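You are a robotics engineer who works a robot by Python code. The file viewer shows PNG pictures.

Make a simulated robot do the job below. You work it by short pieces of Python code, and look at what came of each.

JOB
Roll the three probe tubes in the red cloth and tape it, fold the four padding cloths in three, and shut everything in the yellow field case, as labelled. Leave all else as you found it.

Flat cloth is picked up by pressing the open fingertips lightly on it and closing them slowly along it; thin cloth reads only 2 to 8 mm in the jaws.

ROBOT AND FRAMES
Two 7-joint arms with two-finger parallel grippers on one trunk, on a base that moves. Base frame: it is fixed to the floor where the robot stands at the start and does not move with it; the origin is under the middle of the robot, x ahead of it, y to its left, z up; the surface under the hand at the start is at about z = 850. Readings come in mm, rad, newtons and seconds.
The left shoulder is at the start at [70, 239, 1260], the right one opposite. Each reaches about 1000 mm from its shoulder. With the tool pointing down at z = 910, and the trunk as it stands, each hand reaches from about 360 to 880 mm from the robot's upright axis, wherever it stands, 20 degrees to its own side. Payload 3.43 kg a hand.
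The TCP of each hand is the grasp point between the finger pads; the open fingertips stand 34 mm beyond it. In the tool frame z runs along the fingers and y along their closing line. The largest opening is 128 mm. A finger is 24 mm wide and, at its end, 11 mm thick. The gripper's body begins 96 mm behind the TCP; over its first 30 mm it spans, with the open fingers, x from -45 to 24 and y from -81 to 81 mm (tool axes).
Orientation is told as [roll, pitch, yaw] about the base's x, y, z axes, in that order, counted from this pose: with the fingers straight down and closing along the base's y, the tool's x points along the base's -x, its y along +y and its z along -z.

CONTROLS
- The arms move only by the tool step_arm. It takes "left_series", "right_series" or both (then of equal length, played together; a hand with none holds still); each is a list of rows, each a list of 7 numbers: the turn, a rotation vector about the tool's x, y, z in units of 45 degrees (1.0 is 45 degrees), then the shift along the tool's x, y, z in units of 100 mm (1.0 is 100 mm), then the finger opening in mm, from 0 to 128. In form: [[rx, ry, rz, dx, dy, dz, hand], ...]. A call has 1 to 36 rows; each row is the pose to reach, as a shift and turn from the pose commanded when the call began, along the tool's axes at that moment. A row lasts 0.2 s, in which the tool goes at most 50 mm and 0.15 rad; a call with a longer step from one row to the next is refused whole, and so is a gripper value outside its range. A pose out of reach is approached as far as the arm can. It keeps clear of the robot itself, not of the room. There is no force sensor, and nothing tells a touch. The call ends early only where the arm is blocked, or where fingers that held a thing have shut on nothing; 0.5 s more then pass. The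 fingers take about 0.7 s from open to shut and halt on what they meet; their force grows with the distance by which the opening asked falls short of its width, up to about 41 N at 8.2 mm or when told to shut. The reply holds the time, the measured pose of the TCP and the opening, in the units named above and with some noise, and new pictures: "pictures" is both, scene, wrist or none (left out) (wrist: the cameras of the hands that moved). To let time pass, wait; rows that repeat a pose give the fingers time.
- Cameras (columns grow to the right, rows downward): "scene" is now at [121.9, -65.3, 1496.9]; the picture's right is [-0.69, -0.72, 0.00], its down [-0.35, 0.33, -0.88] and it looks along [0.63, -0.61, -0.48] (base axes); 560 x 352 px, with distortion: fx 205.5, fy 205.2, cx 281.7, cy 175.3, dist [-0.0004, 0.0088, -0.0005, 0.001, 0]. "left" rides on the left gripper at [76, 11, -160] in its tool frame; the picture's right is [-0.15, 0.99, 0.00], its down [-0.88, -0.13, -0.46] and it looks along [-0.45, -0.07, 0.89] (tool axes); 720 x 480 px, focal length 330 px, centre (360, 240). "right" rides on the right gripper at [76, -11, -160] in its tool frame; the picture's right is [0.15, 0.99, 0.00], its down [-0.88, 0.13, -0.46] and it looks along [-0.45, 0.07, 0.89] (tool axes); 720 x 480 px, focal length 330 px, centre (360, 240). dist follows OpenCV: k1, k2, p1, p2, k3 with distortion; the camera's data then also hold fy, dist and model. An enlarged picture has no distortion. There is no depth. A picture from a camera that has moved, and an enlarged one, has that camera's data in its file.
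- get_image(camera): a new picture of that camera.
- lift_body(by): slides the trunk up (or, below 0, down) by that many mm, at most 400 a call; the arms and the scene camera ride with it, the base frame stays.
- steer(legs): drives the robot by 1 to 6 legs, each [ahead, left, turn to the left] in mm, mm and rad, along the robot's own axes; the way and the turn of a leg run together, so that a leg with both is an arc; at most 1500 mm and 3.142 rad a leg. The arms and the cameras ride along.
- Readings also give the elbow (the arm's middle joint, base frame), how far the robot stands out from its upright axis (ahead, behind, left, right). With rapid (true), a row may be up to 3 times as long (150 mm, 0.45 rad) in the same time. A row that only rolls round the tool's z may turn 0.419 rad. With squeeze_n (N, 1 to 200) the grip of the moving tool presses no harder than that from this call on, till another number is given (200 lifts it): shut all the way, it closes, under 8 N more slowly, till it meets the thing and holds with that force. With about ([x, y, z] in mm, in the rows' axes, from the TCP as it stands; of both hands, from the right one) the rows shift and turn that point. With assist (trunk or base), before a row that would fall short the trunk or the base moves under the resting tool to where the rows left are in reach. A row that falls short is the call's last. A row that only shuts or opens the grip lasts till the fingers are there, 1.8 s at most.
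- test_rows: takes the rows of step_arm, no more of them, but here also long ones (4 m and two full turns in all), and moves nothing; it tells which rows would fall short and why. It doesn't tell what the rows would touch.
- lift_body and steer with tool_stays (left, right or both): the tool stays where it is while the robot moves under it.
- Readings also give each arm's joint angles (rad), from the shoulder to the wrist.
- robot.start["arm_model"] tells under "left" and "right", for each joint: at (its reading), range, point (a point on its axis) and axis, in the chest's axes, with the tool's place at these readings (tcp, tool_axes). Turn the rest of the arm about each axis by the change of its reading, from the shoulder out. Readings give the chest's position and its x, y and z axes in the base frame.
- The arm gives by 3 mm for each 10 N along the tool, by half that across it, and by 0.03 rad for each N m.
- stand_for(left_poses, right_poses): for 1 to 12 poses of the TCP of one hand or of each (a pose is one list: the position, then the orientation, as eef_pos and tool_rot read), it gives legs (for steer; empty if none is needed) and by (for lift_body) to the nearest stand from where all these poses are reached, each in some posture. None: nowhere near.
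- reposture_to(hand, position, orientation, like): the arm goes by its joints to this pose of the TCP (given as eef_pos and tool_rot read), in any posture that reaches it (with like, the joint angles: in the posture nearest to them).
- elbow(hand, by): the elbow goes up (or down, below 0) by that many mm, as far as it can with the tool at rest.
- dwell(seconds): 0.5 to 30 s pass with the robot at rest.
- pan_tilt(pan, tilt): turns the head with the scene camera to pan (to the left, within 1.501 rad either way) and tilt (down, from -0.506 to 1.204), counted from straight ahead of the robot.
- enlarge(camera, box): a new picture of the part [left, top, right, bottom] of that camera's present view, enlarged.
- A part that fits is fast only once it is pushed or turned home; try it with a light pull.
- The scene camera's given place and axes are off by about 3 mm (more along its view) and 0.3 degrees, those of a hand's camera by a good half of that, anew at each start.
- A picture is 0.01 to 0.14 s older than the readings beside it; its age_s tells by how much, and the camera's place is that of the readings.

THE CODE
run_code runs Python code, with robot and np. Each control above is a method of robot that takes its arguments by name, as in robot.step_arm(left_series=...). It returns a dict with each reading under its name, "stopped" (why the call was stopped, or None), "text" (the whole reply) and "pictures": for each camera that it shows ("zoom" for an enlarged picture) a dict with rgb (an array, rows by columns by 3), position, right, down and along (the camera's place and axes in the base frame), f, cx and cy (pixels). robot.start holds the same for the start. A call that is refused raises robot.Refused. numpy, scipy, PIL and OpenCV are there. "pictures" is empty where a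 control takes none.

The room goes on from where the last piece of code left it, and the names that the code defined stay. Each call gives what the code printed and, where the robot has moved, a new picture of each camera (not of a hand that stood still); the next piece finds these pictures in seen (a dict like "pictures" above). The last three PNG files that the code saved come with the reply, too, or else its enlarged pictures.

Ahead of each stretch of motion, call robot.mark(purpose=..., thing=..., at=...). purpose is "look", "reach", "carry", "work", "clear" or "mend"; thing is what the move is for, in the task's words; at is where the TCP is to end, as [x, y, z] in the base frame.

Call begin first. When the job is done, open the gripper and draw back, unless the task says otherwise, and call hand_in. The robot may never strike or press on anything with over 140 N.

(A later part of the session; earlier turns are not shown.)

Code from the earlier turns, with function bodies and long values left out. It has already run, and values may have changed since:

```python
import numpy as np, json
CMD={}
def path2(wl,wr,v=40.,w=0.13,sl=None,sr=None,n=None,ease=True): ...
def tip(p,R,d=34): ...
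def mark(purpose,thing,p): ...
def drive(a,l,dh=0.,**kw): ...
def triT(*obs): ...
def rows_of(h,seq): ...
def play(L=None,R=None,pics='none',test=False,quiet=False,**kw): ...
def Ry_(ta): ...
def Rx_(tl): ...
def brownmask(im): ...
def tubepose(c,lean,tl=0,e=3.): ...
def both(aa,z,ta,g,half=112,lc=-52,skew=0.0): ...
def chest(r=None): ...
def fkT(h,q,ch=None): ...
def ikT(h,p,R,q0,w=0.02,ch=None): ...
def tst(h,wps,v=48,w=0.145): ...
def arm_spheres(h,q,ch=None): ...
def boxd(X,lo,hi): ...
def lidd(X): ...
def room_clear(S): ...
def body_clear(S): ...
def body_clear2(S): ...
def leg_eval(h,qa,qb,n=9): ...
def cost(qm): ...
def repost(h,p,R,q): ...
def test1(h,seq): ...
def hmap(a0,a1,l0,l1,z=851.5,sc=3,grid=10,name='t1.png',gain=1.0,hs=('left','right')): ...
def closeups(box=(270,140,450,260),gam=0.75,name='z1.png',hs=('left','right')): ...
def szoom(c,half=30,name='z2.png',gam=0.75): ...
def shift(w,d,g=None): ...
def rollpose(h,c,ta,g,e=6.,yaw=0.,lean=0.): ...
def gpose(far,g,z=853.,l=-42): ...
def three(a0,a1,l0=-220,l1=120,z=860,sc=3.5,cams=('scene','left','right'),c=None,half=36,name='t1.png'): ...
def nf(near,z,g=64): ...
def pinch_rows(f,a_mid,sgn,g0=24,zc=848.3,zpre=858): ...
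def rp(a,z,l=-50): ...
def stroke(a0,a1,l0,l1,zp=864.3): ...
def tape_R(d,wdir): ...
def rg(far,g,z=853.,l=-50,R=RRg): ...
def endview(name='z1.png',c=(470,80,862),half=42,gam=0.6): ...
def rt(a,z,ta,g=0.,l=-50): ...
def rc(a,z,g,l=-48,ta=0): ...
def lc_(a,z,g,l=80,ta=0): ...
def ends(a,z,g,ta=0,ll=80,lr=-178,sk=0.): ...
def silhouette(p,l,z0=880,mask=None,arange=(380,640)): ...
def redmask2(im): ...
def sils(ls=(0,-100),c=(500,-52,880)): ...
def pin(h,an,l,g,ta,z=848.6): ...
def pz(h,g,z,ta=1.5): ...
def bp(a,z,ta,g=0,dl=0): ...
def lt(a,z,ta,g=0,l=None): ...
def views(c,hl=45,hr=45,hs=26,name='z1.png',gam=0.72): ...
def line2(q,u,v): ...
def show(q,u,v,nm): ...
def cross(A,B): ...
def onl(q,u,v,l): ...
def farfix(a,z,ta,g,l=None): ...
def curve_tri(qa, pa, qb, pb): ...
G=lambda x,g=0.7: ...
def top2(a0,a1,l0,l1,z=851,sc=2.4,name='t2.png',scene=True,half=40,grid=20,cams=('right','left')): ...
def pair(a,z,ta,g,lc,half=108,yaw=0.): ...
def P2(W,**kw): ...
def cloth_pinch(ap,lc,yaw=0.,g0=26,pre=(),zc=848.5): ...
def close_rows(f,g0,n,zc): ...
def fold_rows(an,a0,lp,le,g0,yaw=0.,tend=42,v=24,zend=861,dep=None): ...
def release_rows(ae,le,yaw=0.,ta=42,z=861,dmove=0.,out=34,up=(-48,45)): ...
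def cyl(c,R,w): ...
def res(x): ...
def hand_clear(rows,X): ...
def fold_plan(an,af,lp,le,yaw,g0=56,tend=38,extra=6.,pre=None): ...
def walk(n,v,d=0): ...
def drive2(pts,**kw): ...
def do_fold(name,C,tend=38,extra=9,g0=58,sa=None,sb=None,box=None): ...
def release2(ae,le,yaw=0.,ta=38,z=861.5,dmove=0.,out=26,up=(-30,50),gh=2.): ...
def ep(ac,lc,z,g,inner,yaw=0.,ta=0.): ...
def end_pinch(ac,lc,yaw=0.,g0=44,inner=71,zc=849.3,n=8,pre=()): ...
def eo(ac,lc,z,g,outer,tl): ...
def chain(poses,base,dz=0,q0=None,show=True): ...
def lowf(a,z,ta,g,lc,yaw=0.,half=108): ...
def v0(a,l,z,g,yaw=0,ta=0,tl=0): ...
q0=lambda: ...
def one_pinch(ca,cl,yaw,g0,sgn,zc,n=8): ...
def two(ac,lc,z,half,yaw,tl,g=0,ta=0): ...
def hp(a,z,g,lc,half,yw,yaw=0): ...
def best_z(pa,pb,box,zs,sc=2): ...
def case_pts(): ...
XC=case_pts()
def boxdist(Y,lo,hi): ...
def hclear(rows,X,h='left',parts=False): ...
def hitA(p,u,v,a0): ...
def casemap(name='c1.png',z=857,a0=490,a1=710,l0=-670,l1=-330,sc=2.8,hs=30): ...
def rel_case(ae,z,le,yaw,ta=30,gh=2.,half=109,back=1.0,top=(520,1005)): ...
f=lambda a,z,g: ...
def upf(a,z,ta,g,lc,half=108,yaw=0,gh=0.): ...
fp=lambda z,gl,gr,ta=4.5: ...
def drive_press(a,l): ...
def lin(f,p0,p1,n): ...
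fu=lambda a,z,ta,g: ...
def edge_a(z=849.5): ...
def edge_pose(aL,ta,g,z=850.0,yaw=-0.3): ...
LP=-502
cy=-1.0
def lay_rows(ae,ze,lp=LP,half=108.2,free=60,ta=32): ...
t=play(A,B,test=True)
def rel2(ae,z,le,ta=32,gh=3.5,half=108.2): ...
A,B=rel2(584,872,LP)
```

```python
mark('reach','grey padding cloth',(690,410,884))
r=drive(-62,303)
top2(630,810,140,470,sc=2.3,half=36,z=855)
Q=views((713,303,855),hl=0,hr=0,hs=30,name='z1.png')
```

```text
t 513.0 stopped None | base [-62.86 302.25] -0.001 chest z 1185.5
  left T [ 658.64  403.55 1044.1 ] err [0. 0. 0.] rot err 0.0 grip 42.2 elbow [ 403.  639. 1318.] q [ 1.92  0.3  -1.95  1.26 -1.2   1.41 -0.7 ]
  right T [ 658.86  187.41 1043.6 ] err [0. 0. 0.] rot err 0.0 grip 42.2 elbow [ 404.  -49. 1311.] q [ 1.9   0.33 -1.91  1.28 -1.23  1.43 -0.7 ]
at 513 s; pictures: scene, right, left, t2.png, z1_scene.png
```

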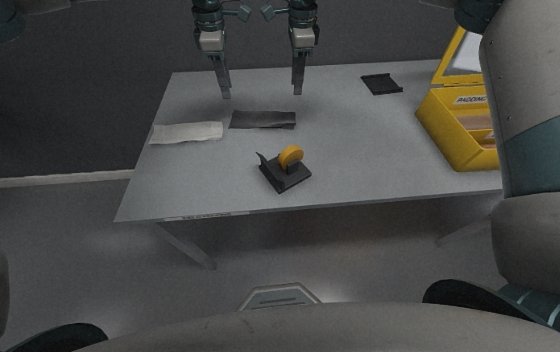

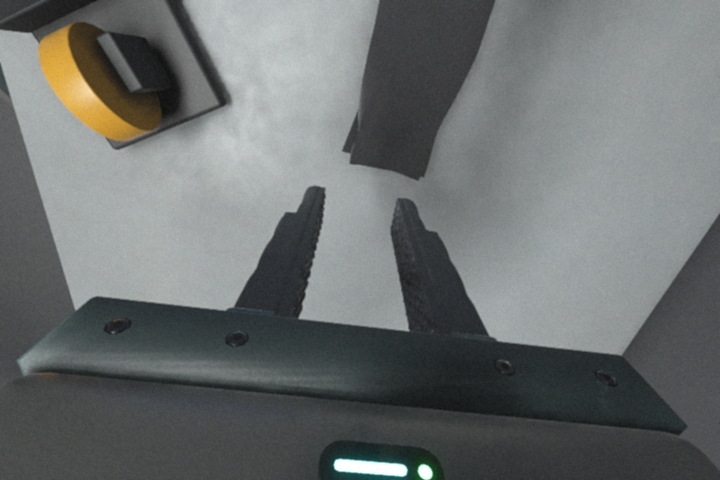

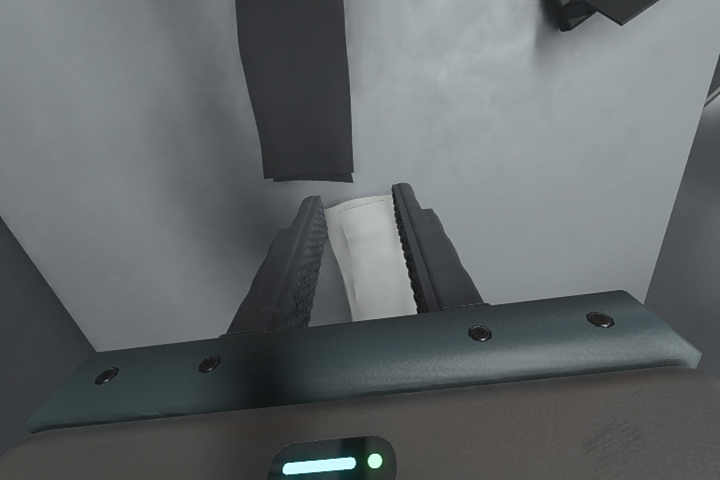

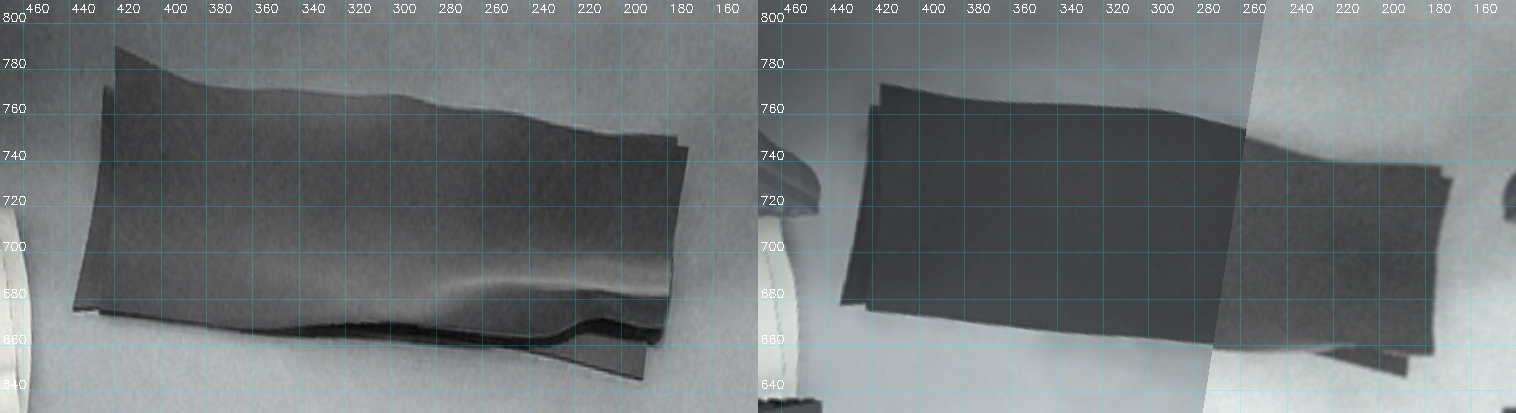

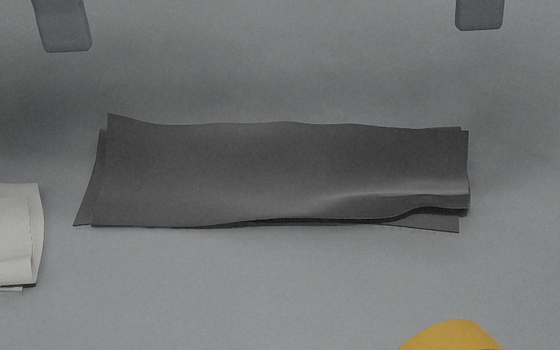

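```python
gy=-4.5
fg=lambda z,ta=-4,g=40: upf(692.5,z,ta,g,303,108.4,gy)
A,B=P2([fg(930,-2),fg(872),fg(850.4)],v=30)
A+=[A[-1]]; B+=[B[-1]]
t=play(A,B,test=True)
if 'every row' in t['text']:
    mark('reach','grey padding cloth',A[-1][0]); r=play(A,B)
    top2(630,810,140,470,sc=2.3,half=36,z=854)
```

```text
7 rows: every row is in reach
t 515.0 stopped None | base [-62.86 302.25] -0.001 chest z 1185.6
  left T [683.53 411.79 888.4 ] err [0.12 0.91 2.69] rot err 0.01 grip 39.4 elbow [ 430.  607. 1209.] q [ 1.66  0.22 -1.97  1.02 -1.26  1.34 -0.92]
  right T [666.41 195.59 888.6 ] err [0.   0.85 2.89] rot err 0.003 grip 39.4 elbow [ 429.  -19. 1212.] q [ 1.66  0.26 -1.95  1.11 -1.28  1.33 -0.7 ]
at 515 s; pictures: scene, right, left, t2.png
```

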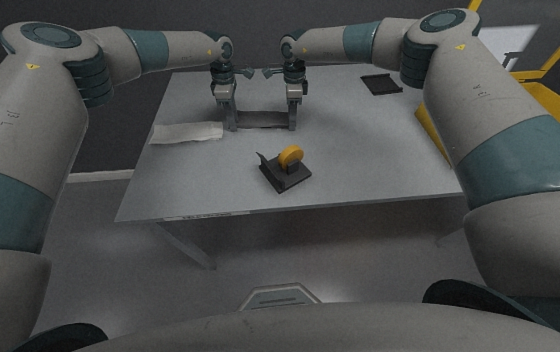

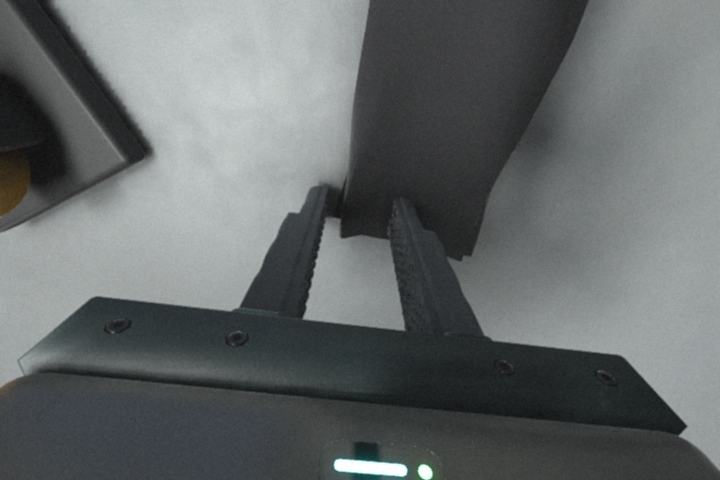

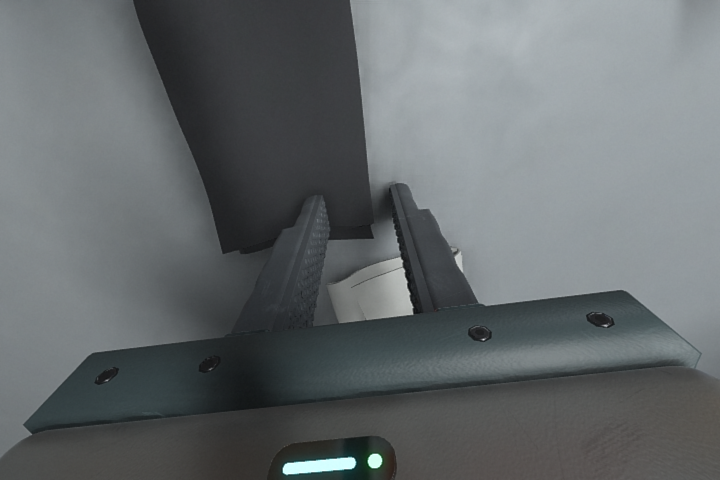

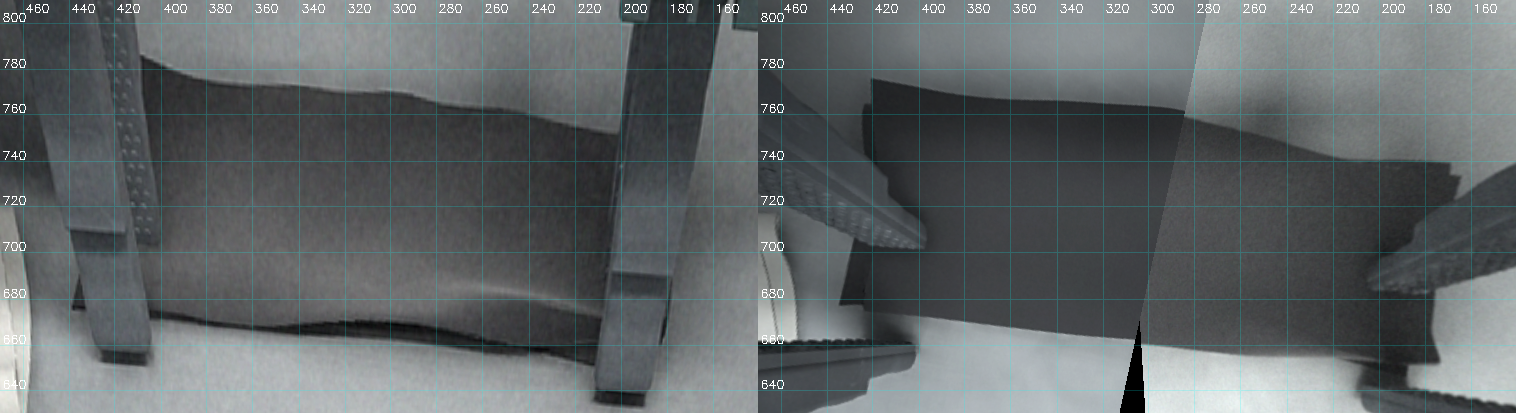

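```python
mark('carry','grey padding cloth',(330,82,884))
r=drive2([(-140,15),(-262,-30)])
top2(310,590,-190,130,sc=2.3,half=44,z=853)
```

```text
t 520.4 stopped None | base [-261.26  -30.15] -0.003 chest z 1185.5
  left T [487.19  78.41 888.5 ] err [0. 0. 0.] rot err 0.0 grip 39.4 elbow [ 234.  275. 1209.] q [ 1.66  0.22 -1.97  1.01 -1.25  1.34 -0.93]
  right T [ 468.7  -137.03  888.5 ] err [0. 0. 0.] rot err 0.0 grip 39.4 elbow [ 230. -350. 1212.] q [ 1.66  0.26 -1.95  1.12 -1.28  1.33 -0.7 ]
at 521 s; pictures: scene, right, left, t2.png
```

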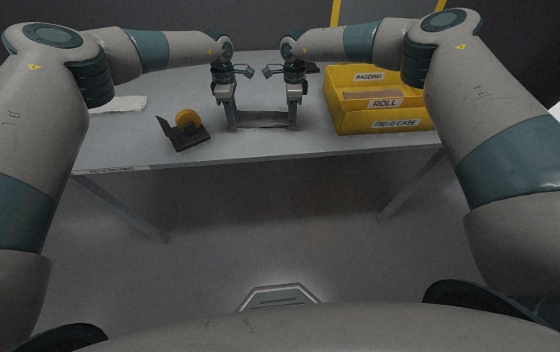

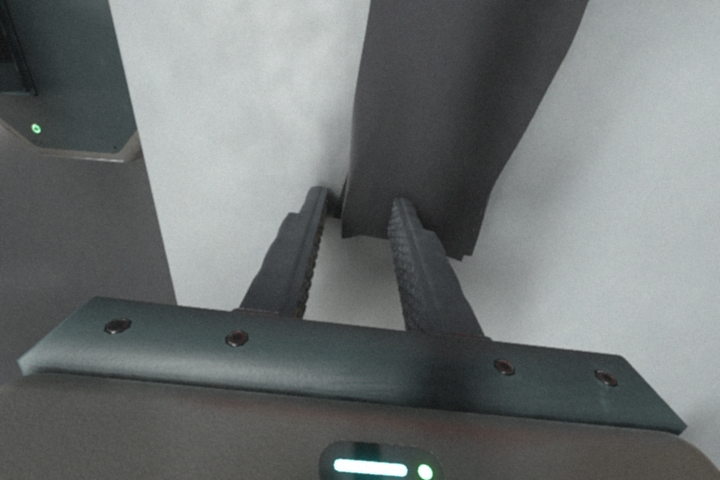

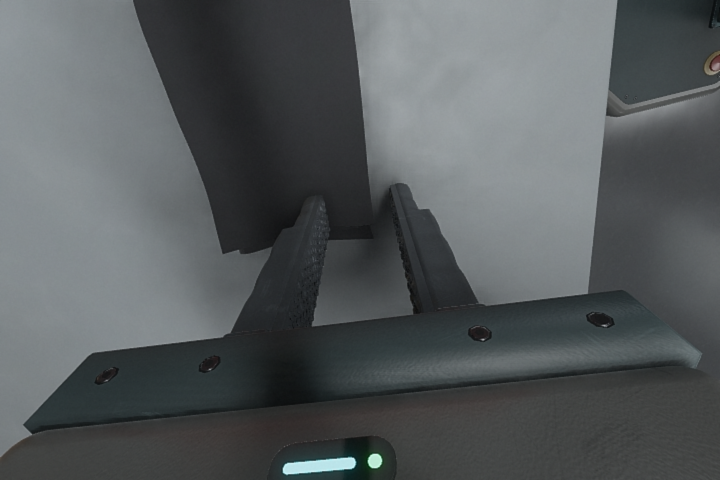

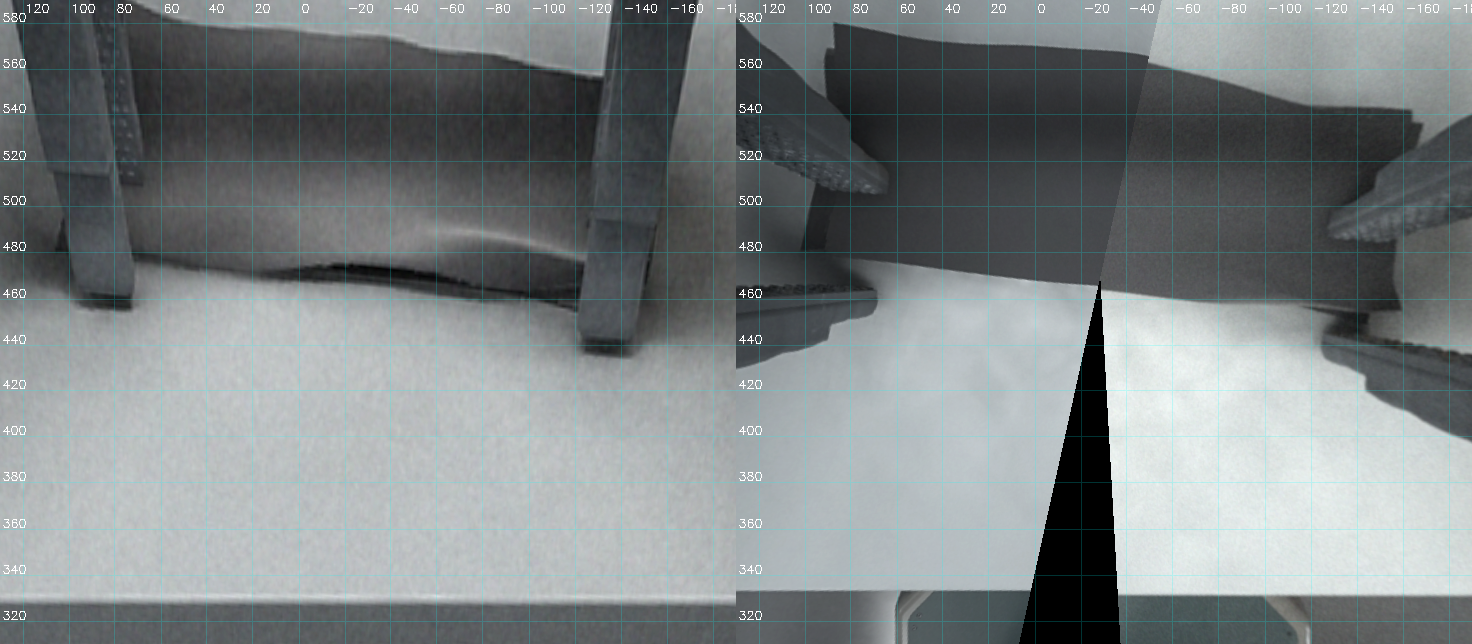

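```python
def edge_grip(lc,hb,AL=326.,ey=-0.3,TA=52,g0=58,z=852.0):
    ep_=lambda aL,ta,g: upf(aL+g*np.cos(np.radians(ta)),z,ta,g,lc,hb,ey)
    A,B=P2([ep_(AL-2,-3,g0)],v=17,w=0.1)
    rows=[ep_(min(AL,AL-2+0.4*k),ta,g0) for k,ta in enumerate(np.linspace(-3,TA,9))][1:]
    rows+=[ep_(AL,TA,g) for g in np.arange(g0-6,6.5,-5.6)]
    w=ep_(AL,TA,3.5); w=tuple((p,R,0.) for p,R,g in w); rows+=[w,w]
    return A+[w[0] for w in rows],B+[w[1] for w in rows]
lcb=(CMD['left'][0][1]+CMD['right'][0][1])/2-1.3; hb=108.3
A,B=edge_grip(lcb,hb)
t=play(A,B,test=True)
def edge_views():
    Q=views((322,CMD['left'][0][1]-8,855),hl=60,hr=0,hs=0,name='z1.png',gam=0.55)
    Q=views((322,CMD['right'][0][1]+8,855),hl=0,hr=60,hs=0,name='z2.png',gam=0.6)
    Q=views((330,lcb,850),hl=0,hr=0,hs=40,name='z3.png')
if 'every row' in t['text']:
    mark('reach','grey padding cloth',A[-1][0]); r=play(A,B); edge_views()
```

```text
28 rows: every row is in reach
t 526.6 stopped None | base [-261.45  -30.21] -0.003 chest z 1186.5
  left T [301.93  77.85 873.9 ] err [1.08 0.02 2.35] rot err 0.013 grip 4.2 elbow [ 215.  350. 1193.] q [ 1.64  0.39 -2.25  2.34 -2.81  1.59  0.67]
  right T [ 299.45 -138.65  871.8 ] err [-0.27  0.12  0.25] rot err 0.006 grip 7.4 elbow [ 213. -414. 1182.] q [ 1.61  0.41 -2.22  2.34 -2.81  1.61  0.64]
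at 527 s; pictures: scene, right, left, z1_left.png, z2_right.png, z3_scene.png
```

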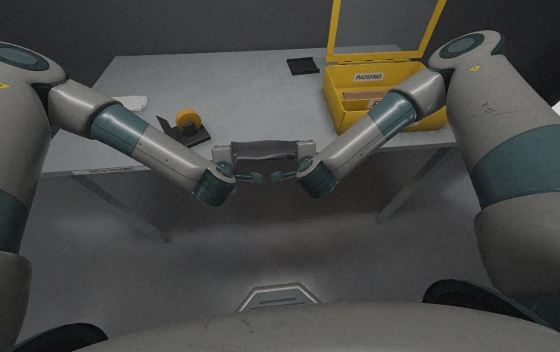

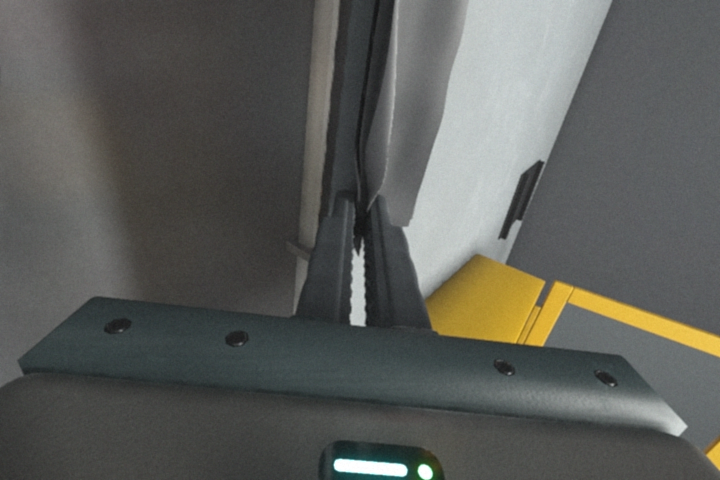

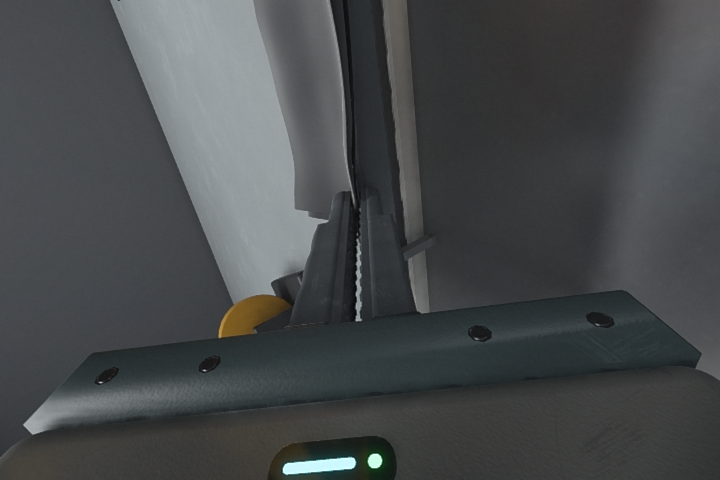

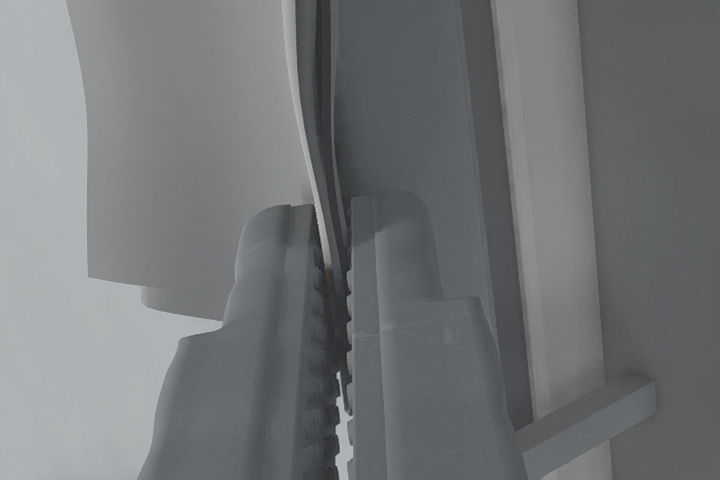

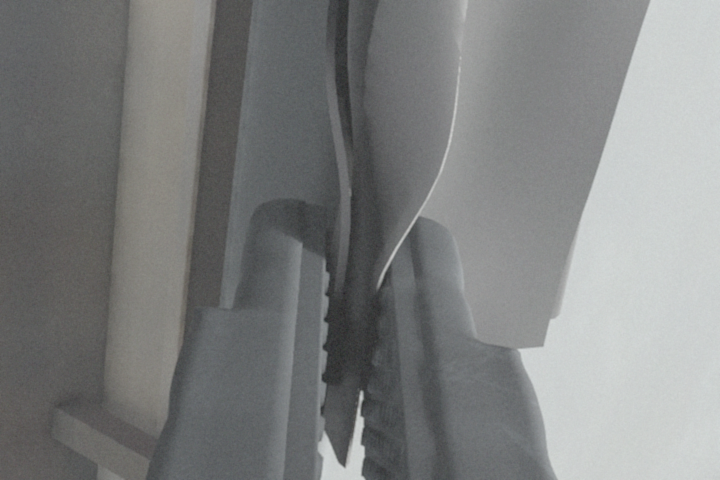

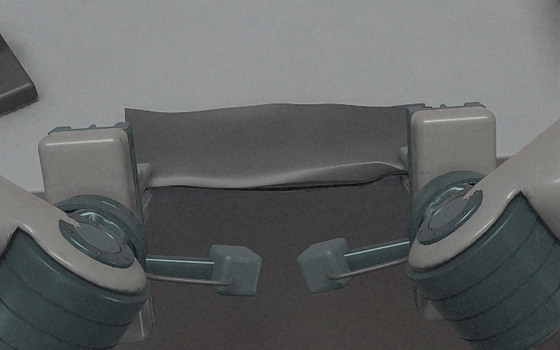

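```python
def lift_strip(lc,hb):
    W=[pair(327,870,52,0,lc,hb,-0.3),pair(362,925,46,0,lc,hb,-0.3),pair(450,1020,37,0,lc,hb,-0.5),pair(545,1066,30,0,lc,hb,-1)]
    return P2(W,v=34,w=0.12)
A,B=lift_strip(lcb,hb)
mark('carry','grey padding cloth',(565,-394,908)); r=play(A,B)
Q=views((550,lcb,1020),hl=0,hr=0,hs=40,name='z1.png')
print([hitA(Q['scene'],280,v_,560) for v_ in (150,200,250)])
```

```text
t 529.4 stopped None | base [-261.54  -30.24] -0.003 chest z 1185.7
  left T [ 529.05   78.19 1095.1 ] err [-0.84  0.22 -0.34] rot err 0.005 grip 3.8 elbow [ 188.  336. 1346.] q [ 2.    0.37 -1.97  1.44 -1.6   1.12 -0.49]
  right T [ 525.91 -138.18 1095.3 ] err [-0.2   0.42 -0.14] rot err 0.003 grip 3.5 elbow [ 189. -397. 1338.] q [ 1.98  0.38 -1.93  1.45 -1.65  1.16 -0.44]
[array([ 560.,  -32., 1034.]), array([560., -29., 994.]), array([560., -25., 951.])]
at 530 s; pictures: scene, right, left, z1_scene.png
```

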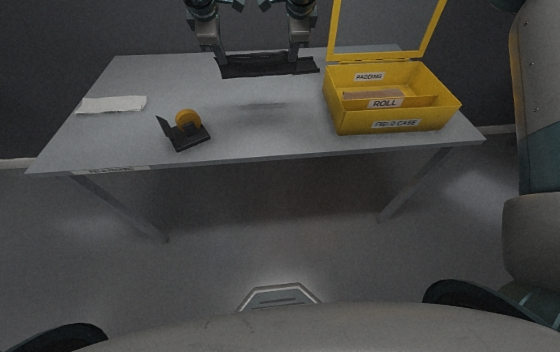

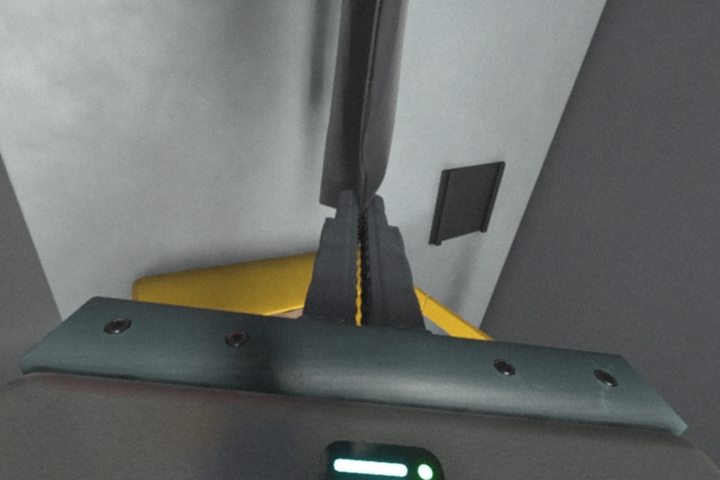

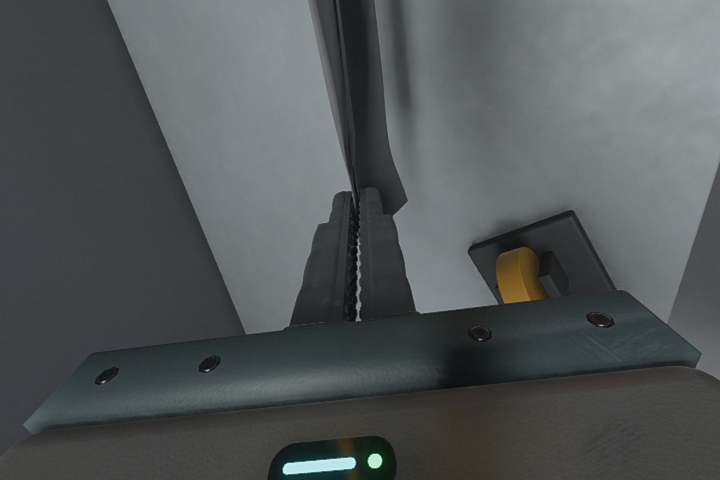

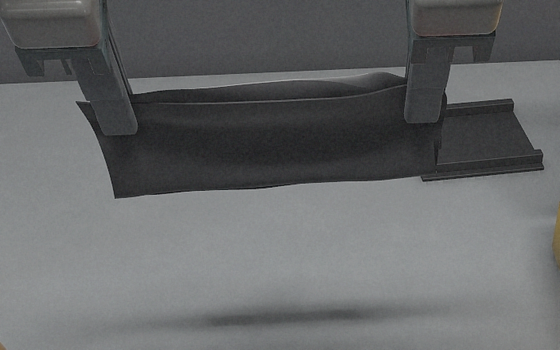

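```python
r=drive(-205,-502)
Q=casemap(z=866,hs=0,name='c0.png')
A,B=lay_rows(580,881,free=62)
print(hclear(A,XC,parts=True),hclear(B,XC,parts=True))
t=play(A,B,test=True)
```

```text
t 532.8 stopped None | base [-199.28 -499.47] 0.003 chest z 1185.7
  left T [ 588.76 -393.01 1094.6 ] err [0. 0. 0.] rot err 0.0 grip 3.8 elbow [ 246. -137. 1346.] q [ 2.    0.37 -1.97  1.44 -1.6   1.12 -0.48]
  right T [ 585.32 -609.05 1094.8 ] err [0. 0. 0.] rot err 0.0 grip 3.5 elbow [ 248. -870. 1338.] q [ 1.98  0.37 -1.93  1.45 -1.65  1.16 -0.44]
{'finger': 31.9, 'housing': 43.7, 'wrist': 67.3, 'cam': 78.1} {'finger': 28.6, 'housing': 37.6, 'wrist': 65.0, 'cam': 77.0}
10 rows: every row is in reach
at 533 s; pictures: scene, right, left, c0.png
```

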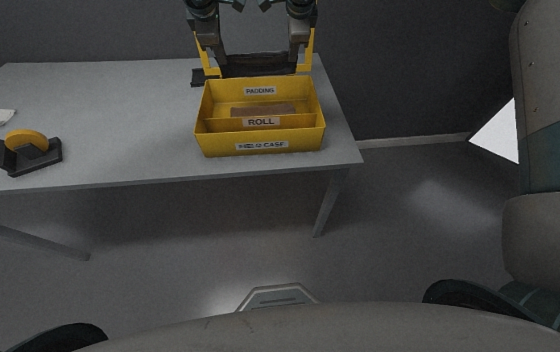

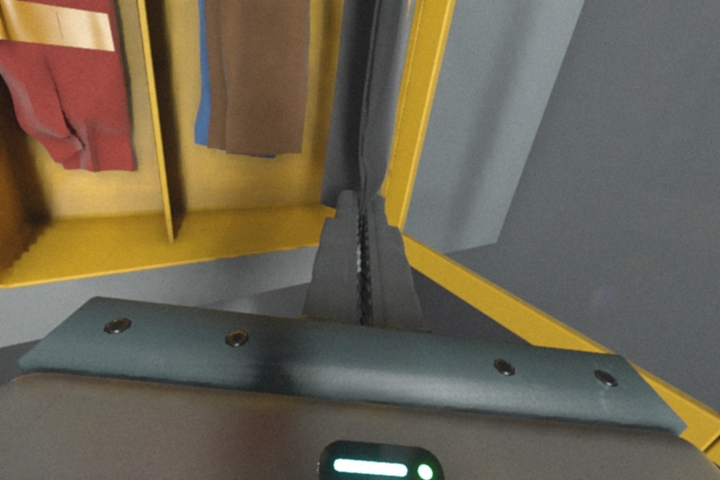

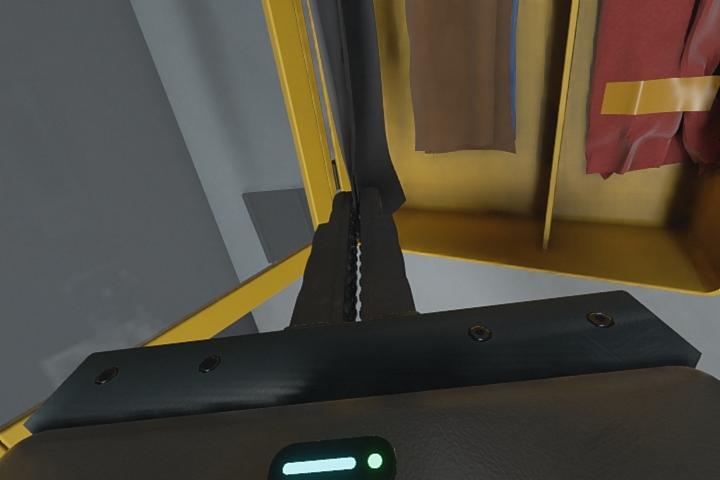

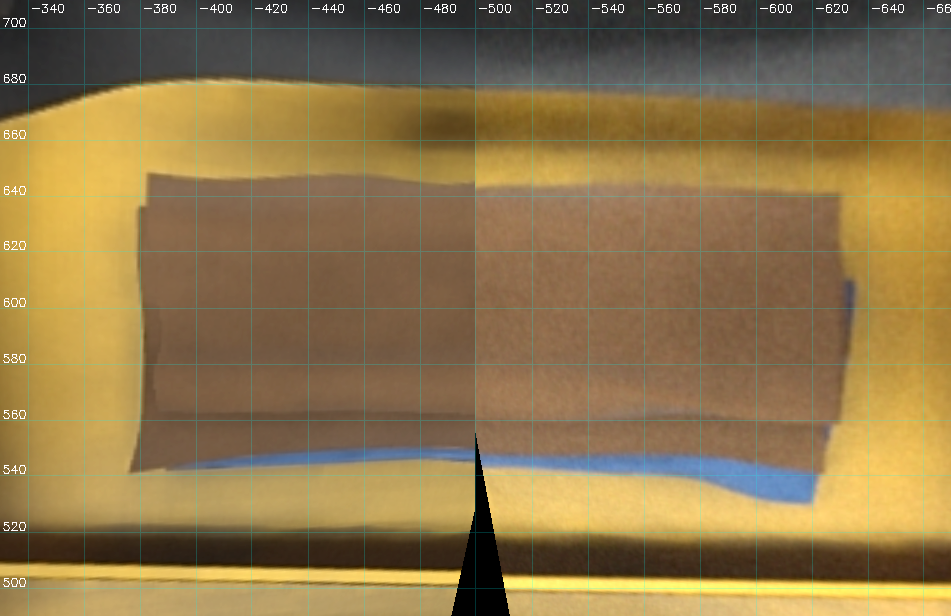

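```python
mark('carry','grey padding cloth',A[-1][0]); r=play(A,B); Q=casemap(z=874)
```

```text
t 535.9 stopped None | base [-199.35 -499.59] 0.003 chest z 1185.5
  left T [ 563.5 -394.5  909.7] err [-0.37 -1.   -0.13] rot err 0.006 grip 3.8 elbow [ 272. -132. 1255.] q [ 1.78  0.38 -2.11  1.59 -1.99  0.95 -0.14]
  right T [ 560.11 -611.46  909.9 ] err [ 0.01 -1.59  0.07] rot err 0.003 grip 3.5 elbow [ 271. -877. 1246.] q [ 1.76  0.39 -2.06  1.61 -2.02  1.   -0.11]
at 536 s; pictures: scene, right, left, c1.png, z1_scene.png
```

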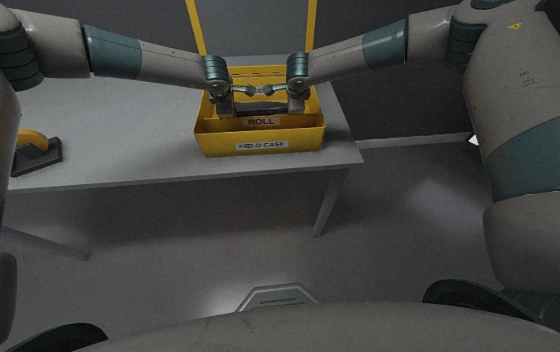

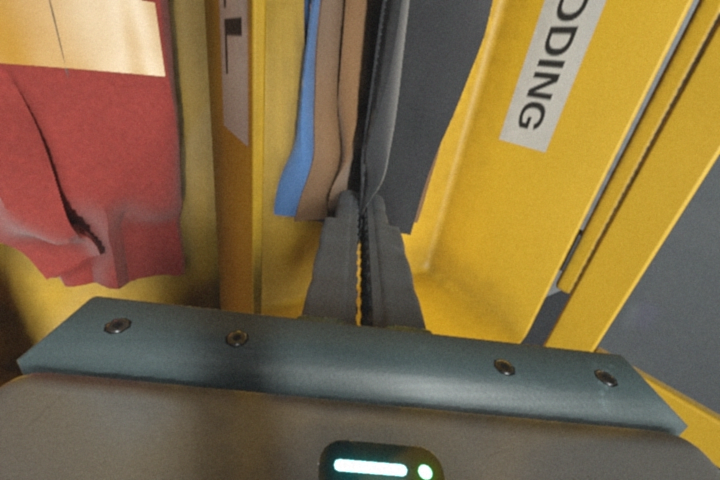

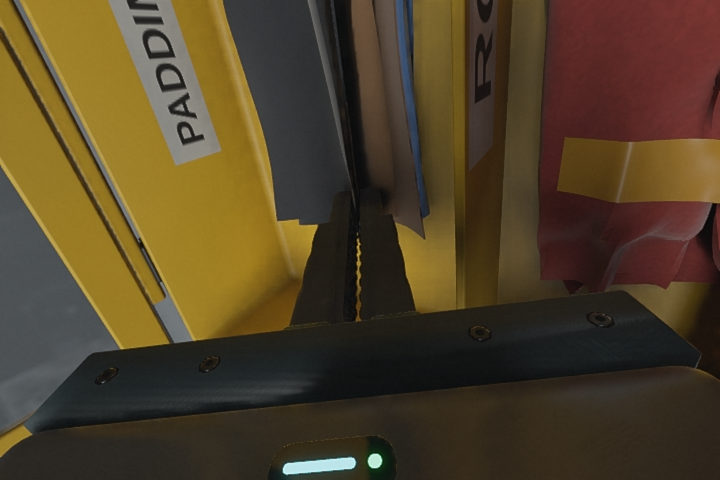

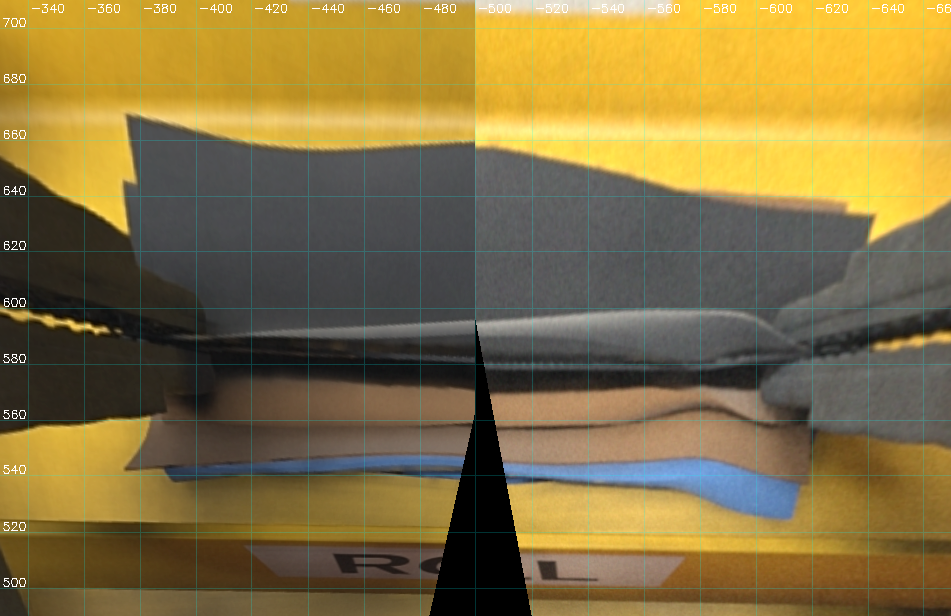

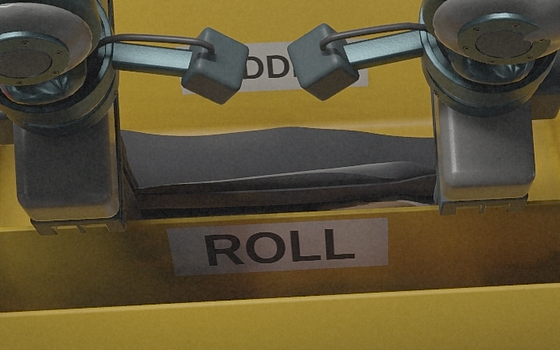

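```python
A,B=rel2(580,881,LP)
print(hclear(A,XC,parts=True),hclear(B,XC,parts=True))
mark('clear','grey padding cloth',A[-1][0]); r=play(A,B); Q=casemap(z=874)
```

```text
{'finger': 21.6, 'housing': 43.6, 'wrist': 70.9, 'cam': 81.8} {'finger': 18.9, 'housing': 37.7, 'wrist': 68.6, 'cam': 80.6}
t 539.1 stopped None | base [-199.35 -499.59] 0.003 chest z 1185.1
  left T [ 518.62 -395.04 1044.1 ] err [-0.19 -1.24  0.12] rot err 0.004 grip 44.8 elbow [ 265. -158. 1314.] q [ 1.91  0.32 -1.93  1.27 -1.22  1.42 -0.7 ]
  right T [ 519.34 -611.45 1044.1 ] err [ 0.53 -1.25  0.12] rot err 0.005 grip 42.2 elbow [ 266. -851. 1306.] q [ 1.89  0.33 -1.88  1.27 -1.25  1.45 -0.69]
at 539 s; pictures: scene, right, left, c1.png, z1_scene.png
```

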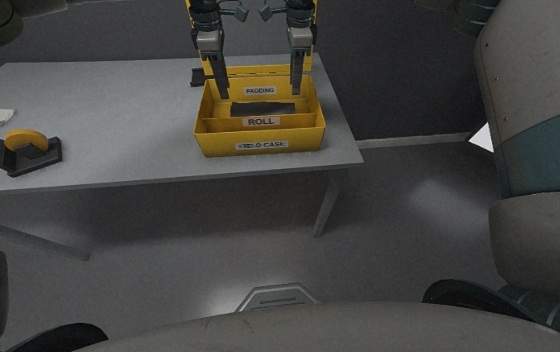

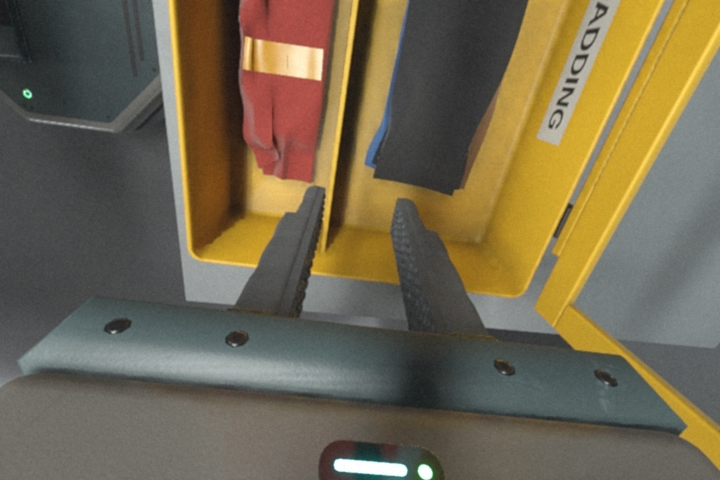

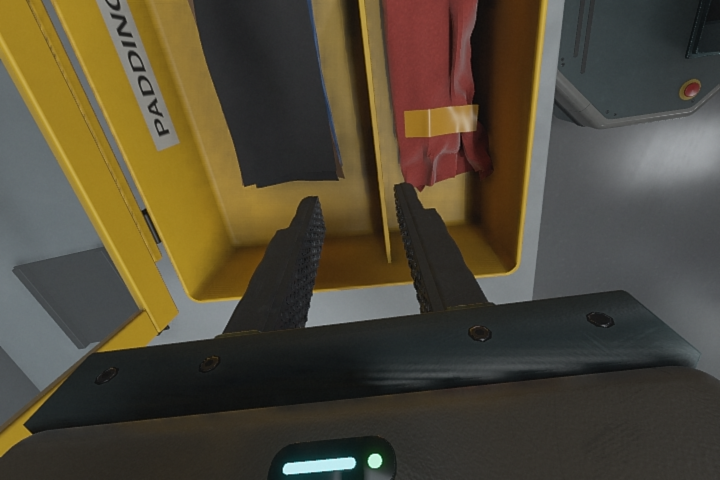

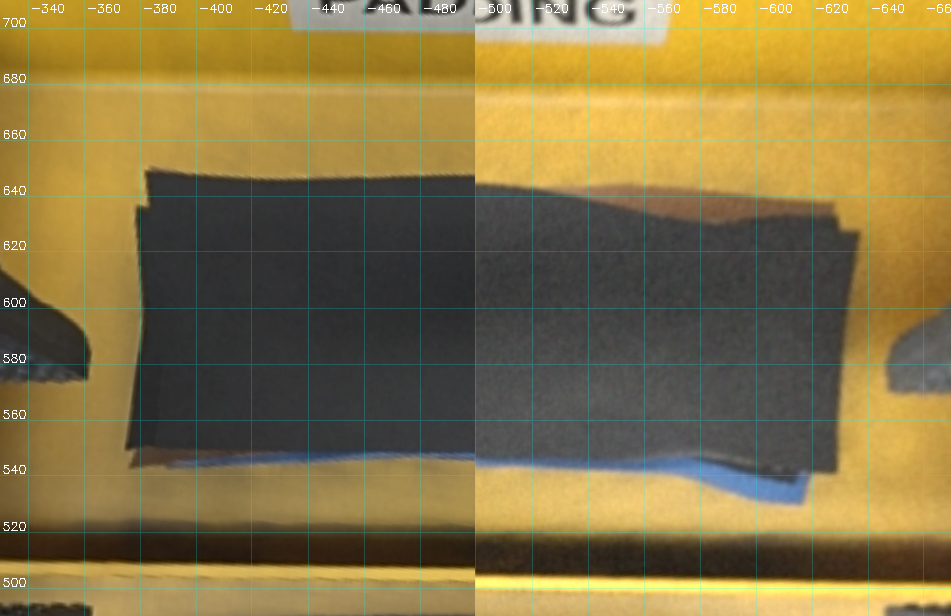

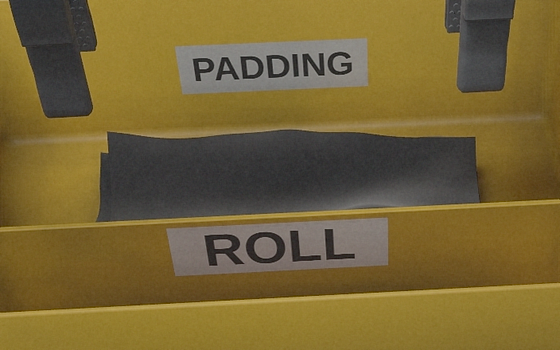

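```python
mark('reach','white padding cloth',(650,690,884))
r=drive(-100,582)
top2(590,750,420,745,sc=2.3,half=36,z=855)
Q=views((670,582,855),hl=0,hr=0,hs=30,name='z1.png')
```

```text
t 544.9 stopped None | base [-90.61 576.57] -0.009 chest z 1185.1
  left T [ 627.65  674.65 1044.  ] err [0. 0. 0.] rot err 0.0 grip 44.8 elbow [ 376.  914. 1314.] q [ 1.91  0.32 -1.93  1.27 -1.22  1.42 -0.7 ]
  right T [ 625.88  457.84 1043.7 ] err [0. 0. 0.] rot err 0.0 grip 42.2 elbow [ 371.  221. 1306.] q [ 1.89  0.33 -1.88  1.27 -1.25  1.44 -0.69]
at 545 s; pictures: scene, right, left, t2.png, z1_scene.png
```

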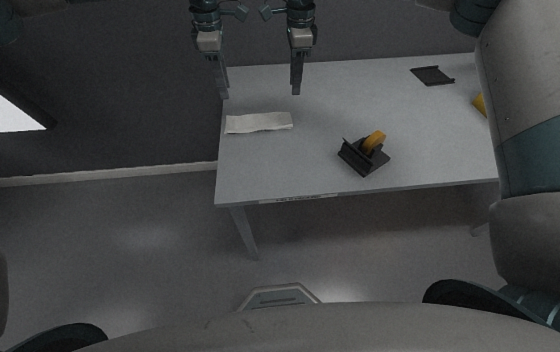

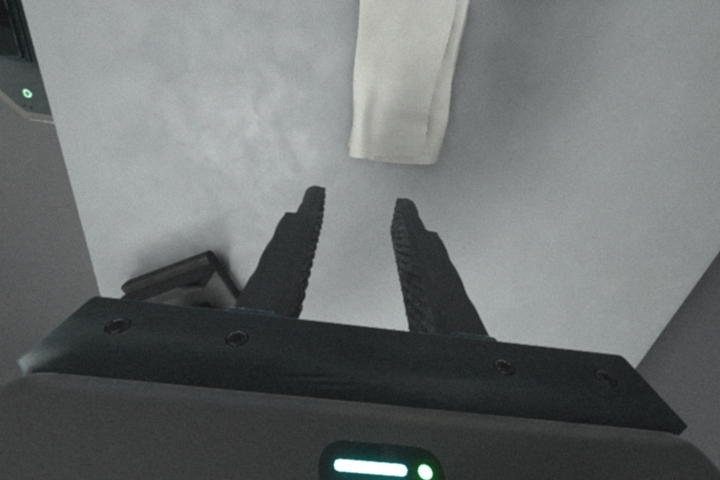

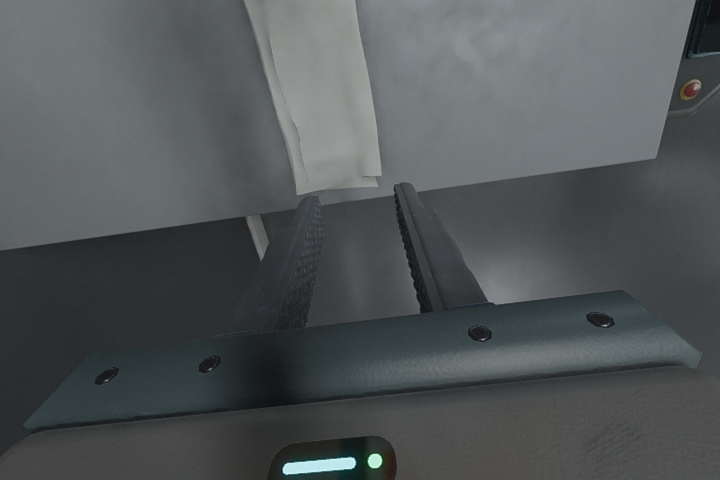

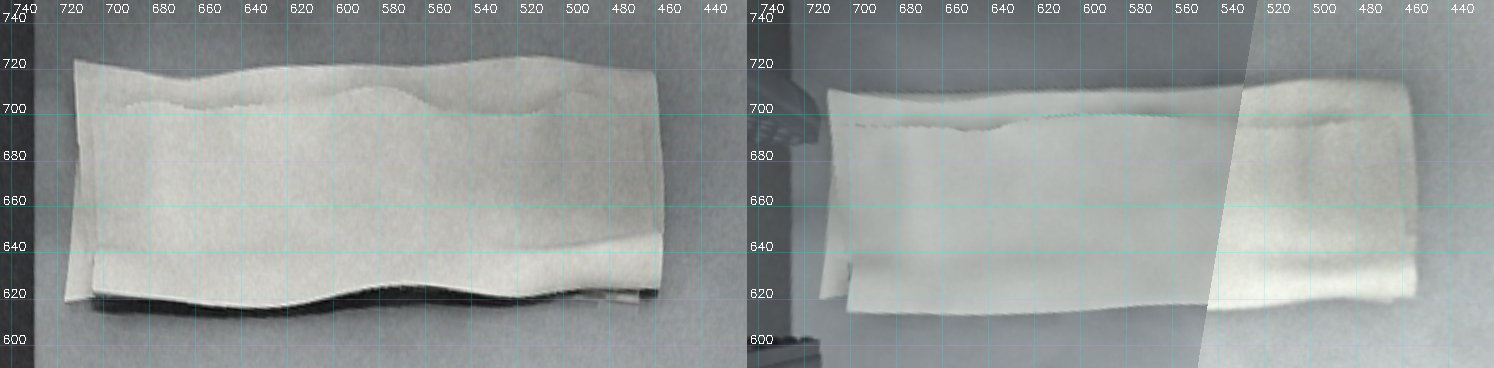

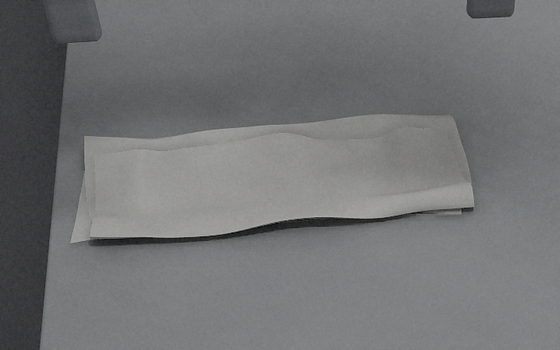

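```python
fg=lambda z,ta=-4,g=42: upf(649,z,ta,g,579,108.3,0.3)
A,B=P2([fg(930,-2),fg(872),fg(850.4)],v=30)
A+=[A[-1]]; B+=[B[-1]]
t=play(A,B,test=True)
if 'every row' in t['text']:
    mark('reach','white padding cloth',A[-1][0]); r=play(A,B)
    if not r['stopped']:
        mark('carry','white padding cloth',(330,650,884))
        r=drive2([(-262,540)])
        top2(310,590,385,705,sc=2.3,half=44,z=853)
```

```text
7 rows: every row is in reach
t 546.5 stopped None | base [-90.7  576.54] -0.009 chest z 1186.2
  left T [629.54 688.08 888.8 ] err [-0.32  0.77  3.02] rot err 0.007 grip 41.9 elbow [ 397.  904. 1222.] q [ 1.69  0.29 -1.99  1.17 -1.26  1.3  -0.75]
  right T [630.42 471.1  888.7 ] err [-0.57  0.38  2.92] rot err 0.008 grip 42.2 elbow [ 395.  253. 1208.] q [ 1.65  0.25 -1.92  1.13 -1.31  1.35 -0.76]
t 548.2 stopped None | base [-270.66  540.27] -0.01 chest z 1186.0
  left T [456.92 651.61 888.6 ] err [0. 0. 0.] rot err 0.0 grip 41.9 elbow [ 224.  867. 1221.] q [ 1.69  0.29 -1.99  1.17 -1.26  1.3  -0.75]
  right T [458.3 435.8 888.5] err [0. 0. 0.] rot err 0.0 grip 42.2 elbow [ 223.  218. 1208.] q [ 1.65  0.25 -1.92  1.13 -1.31  1.35 -0.76]
at 548 s; pictures: scene, right, left, t2.png
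```

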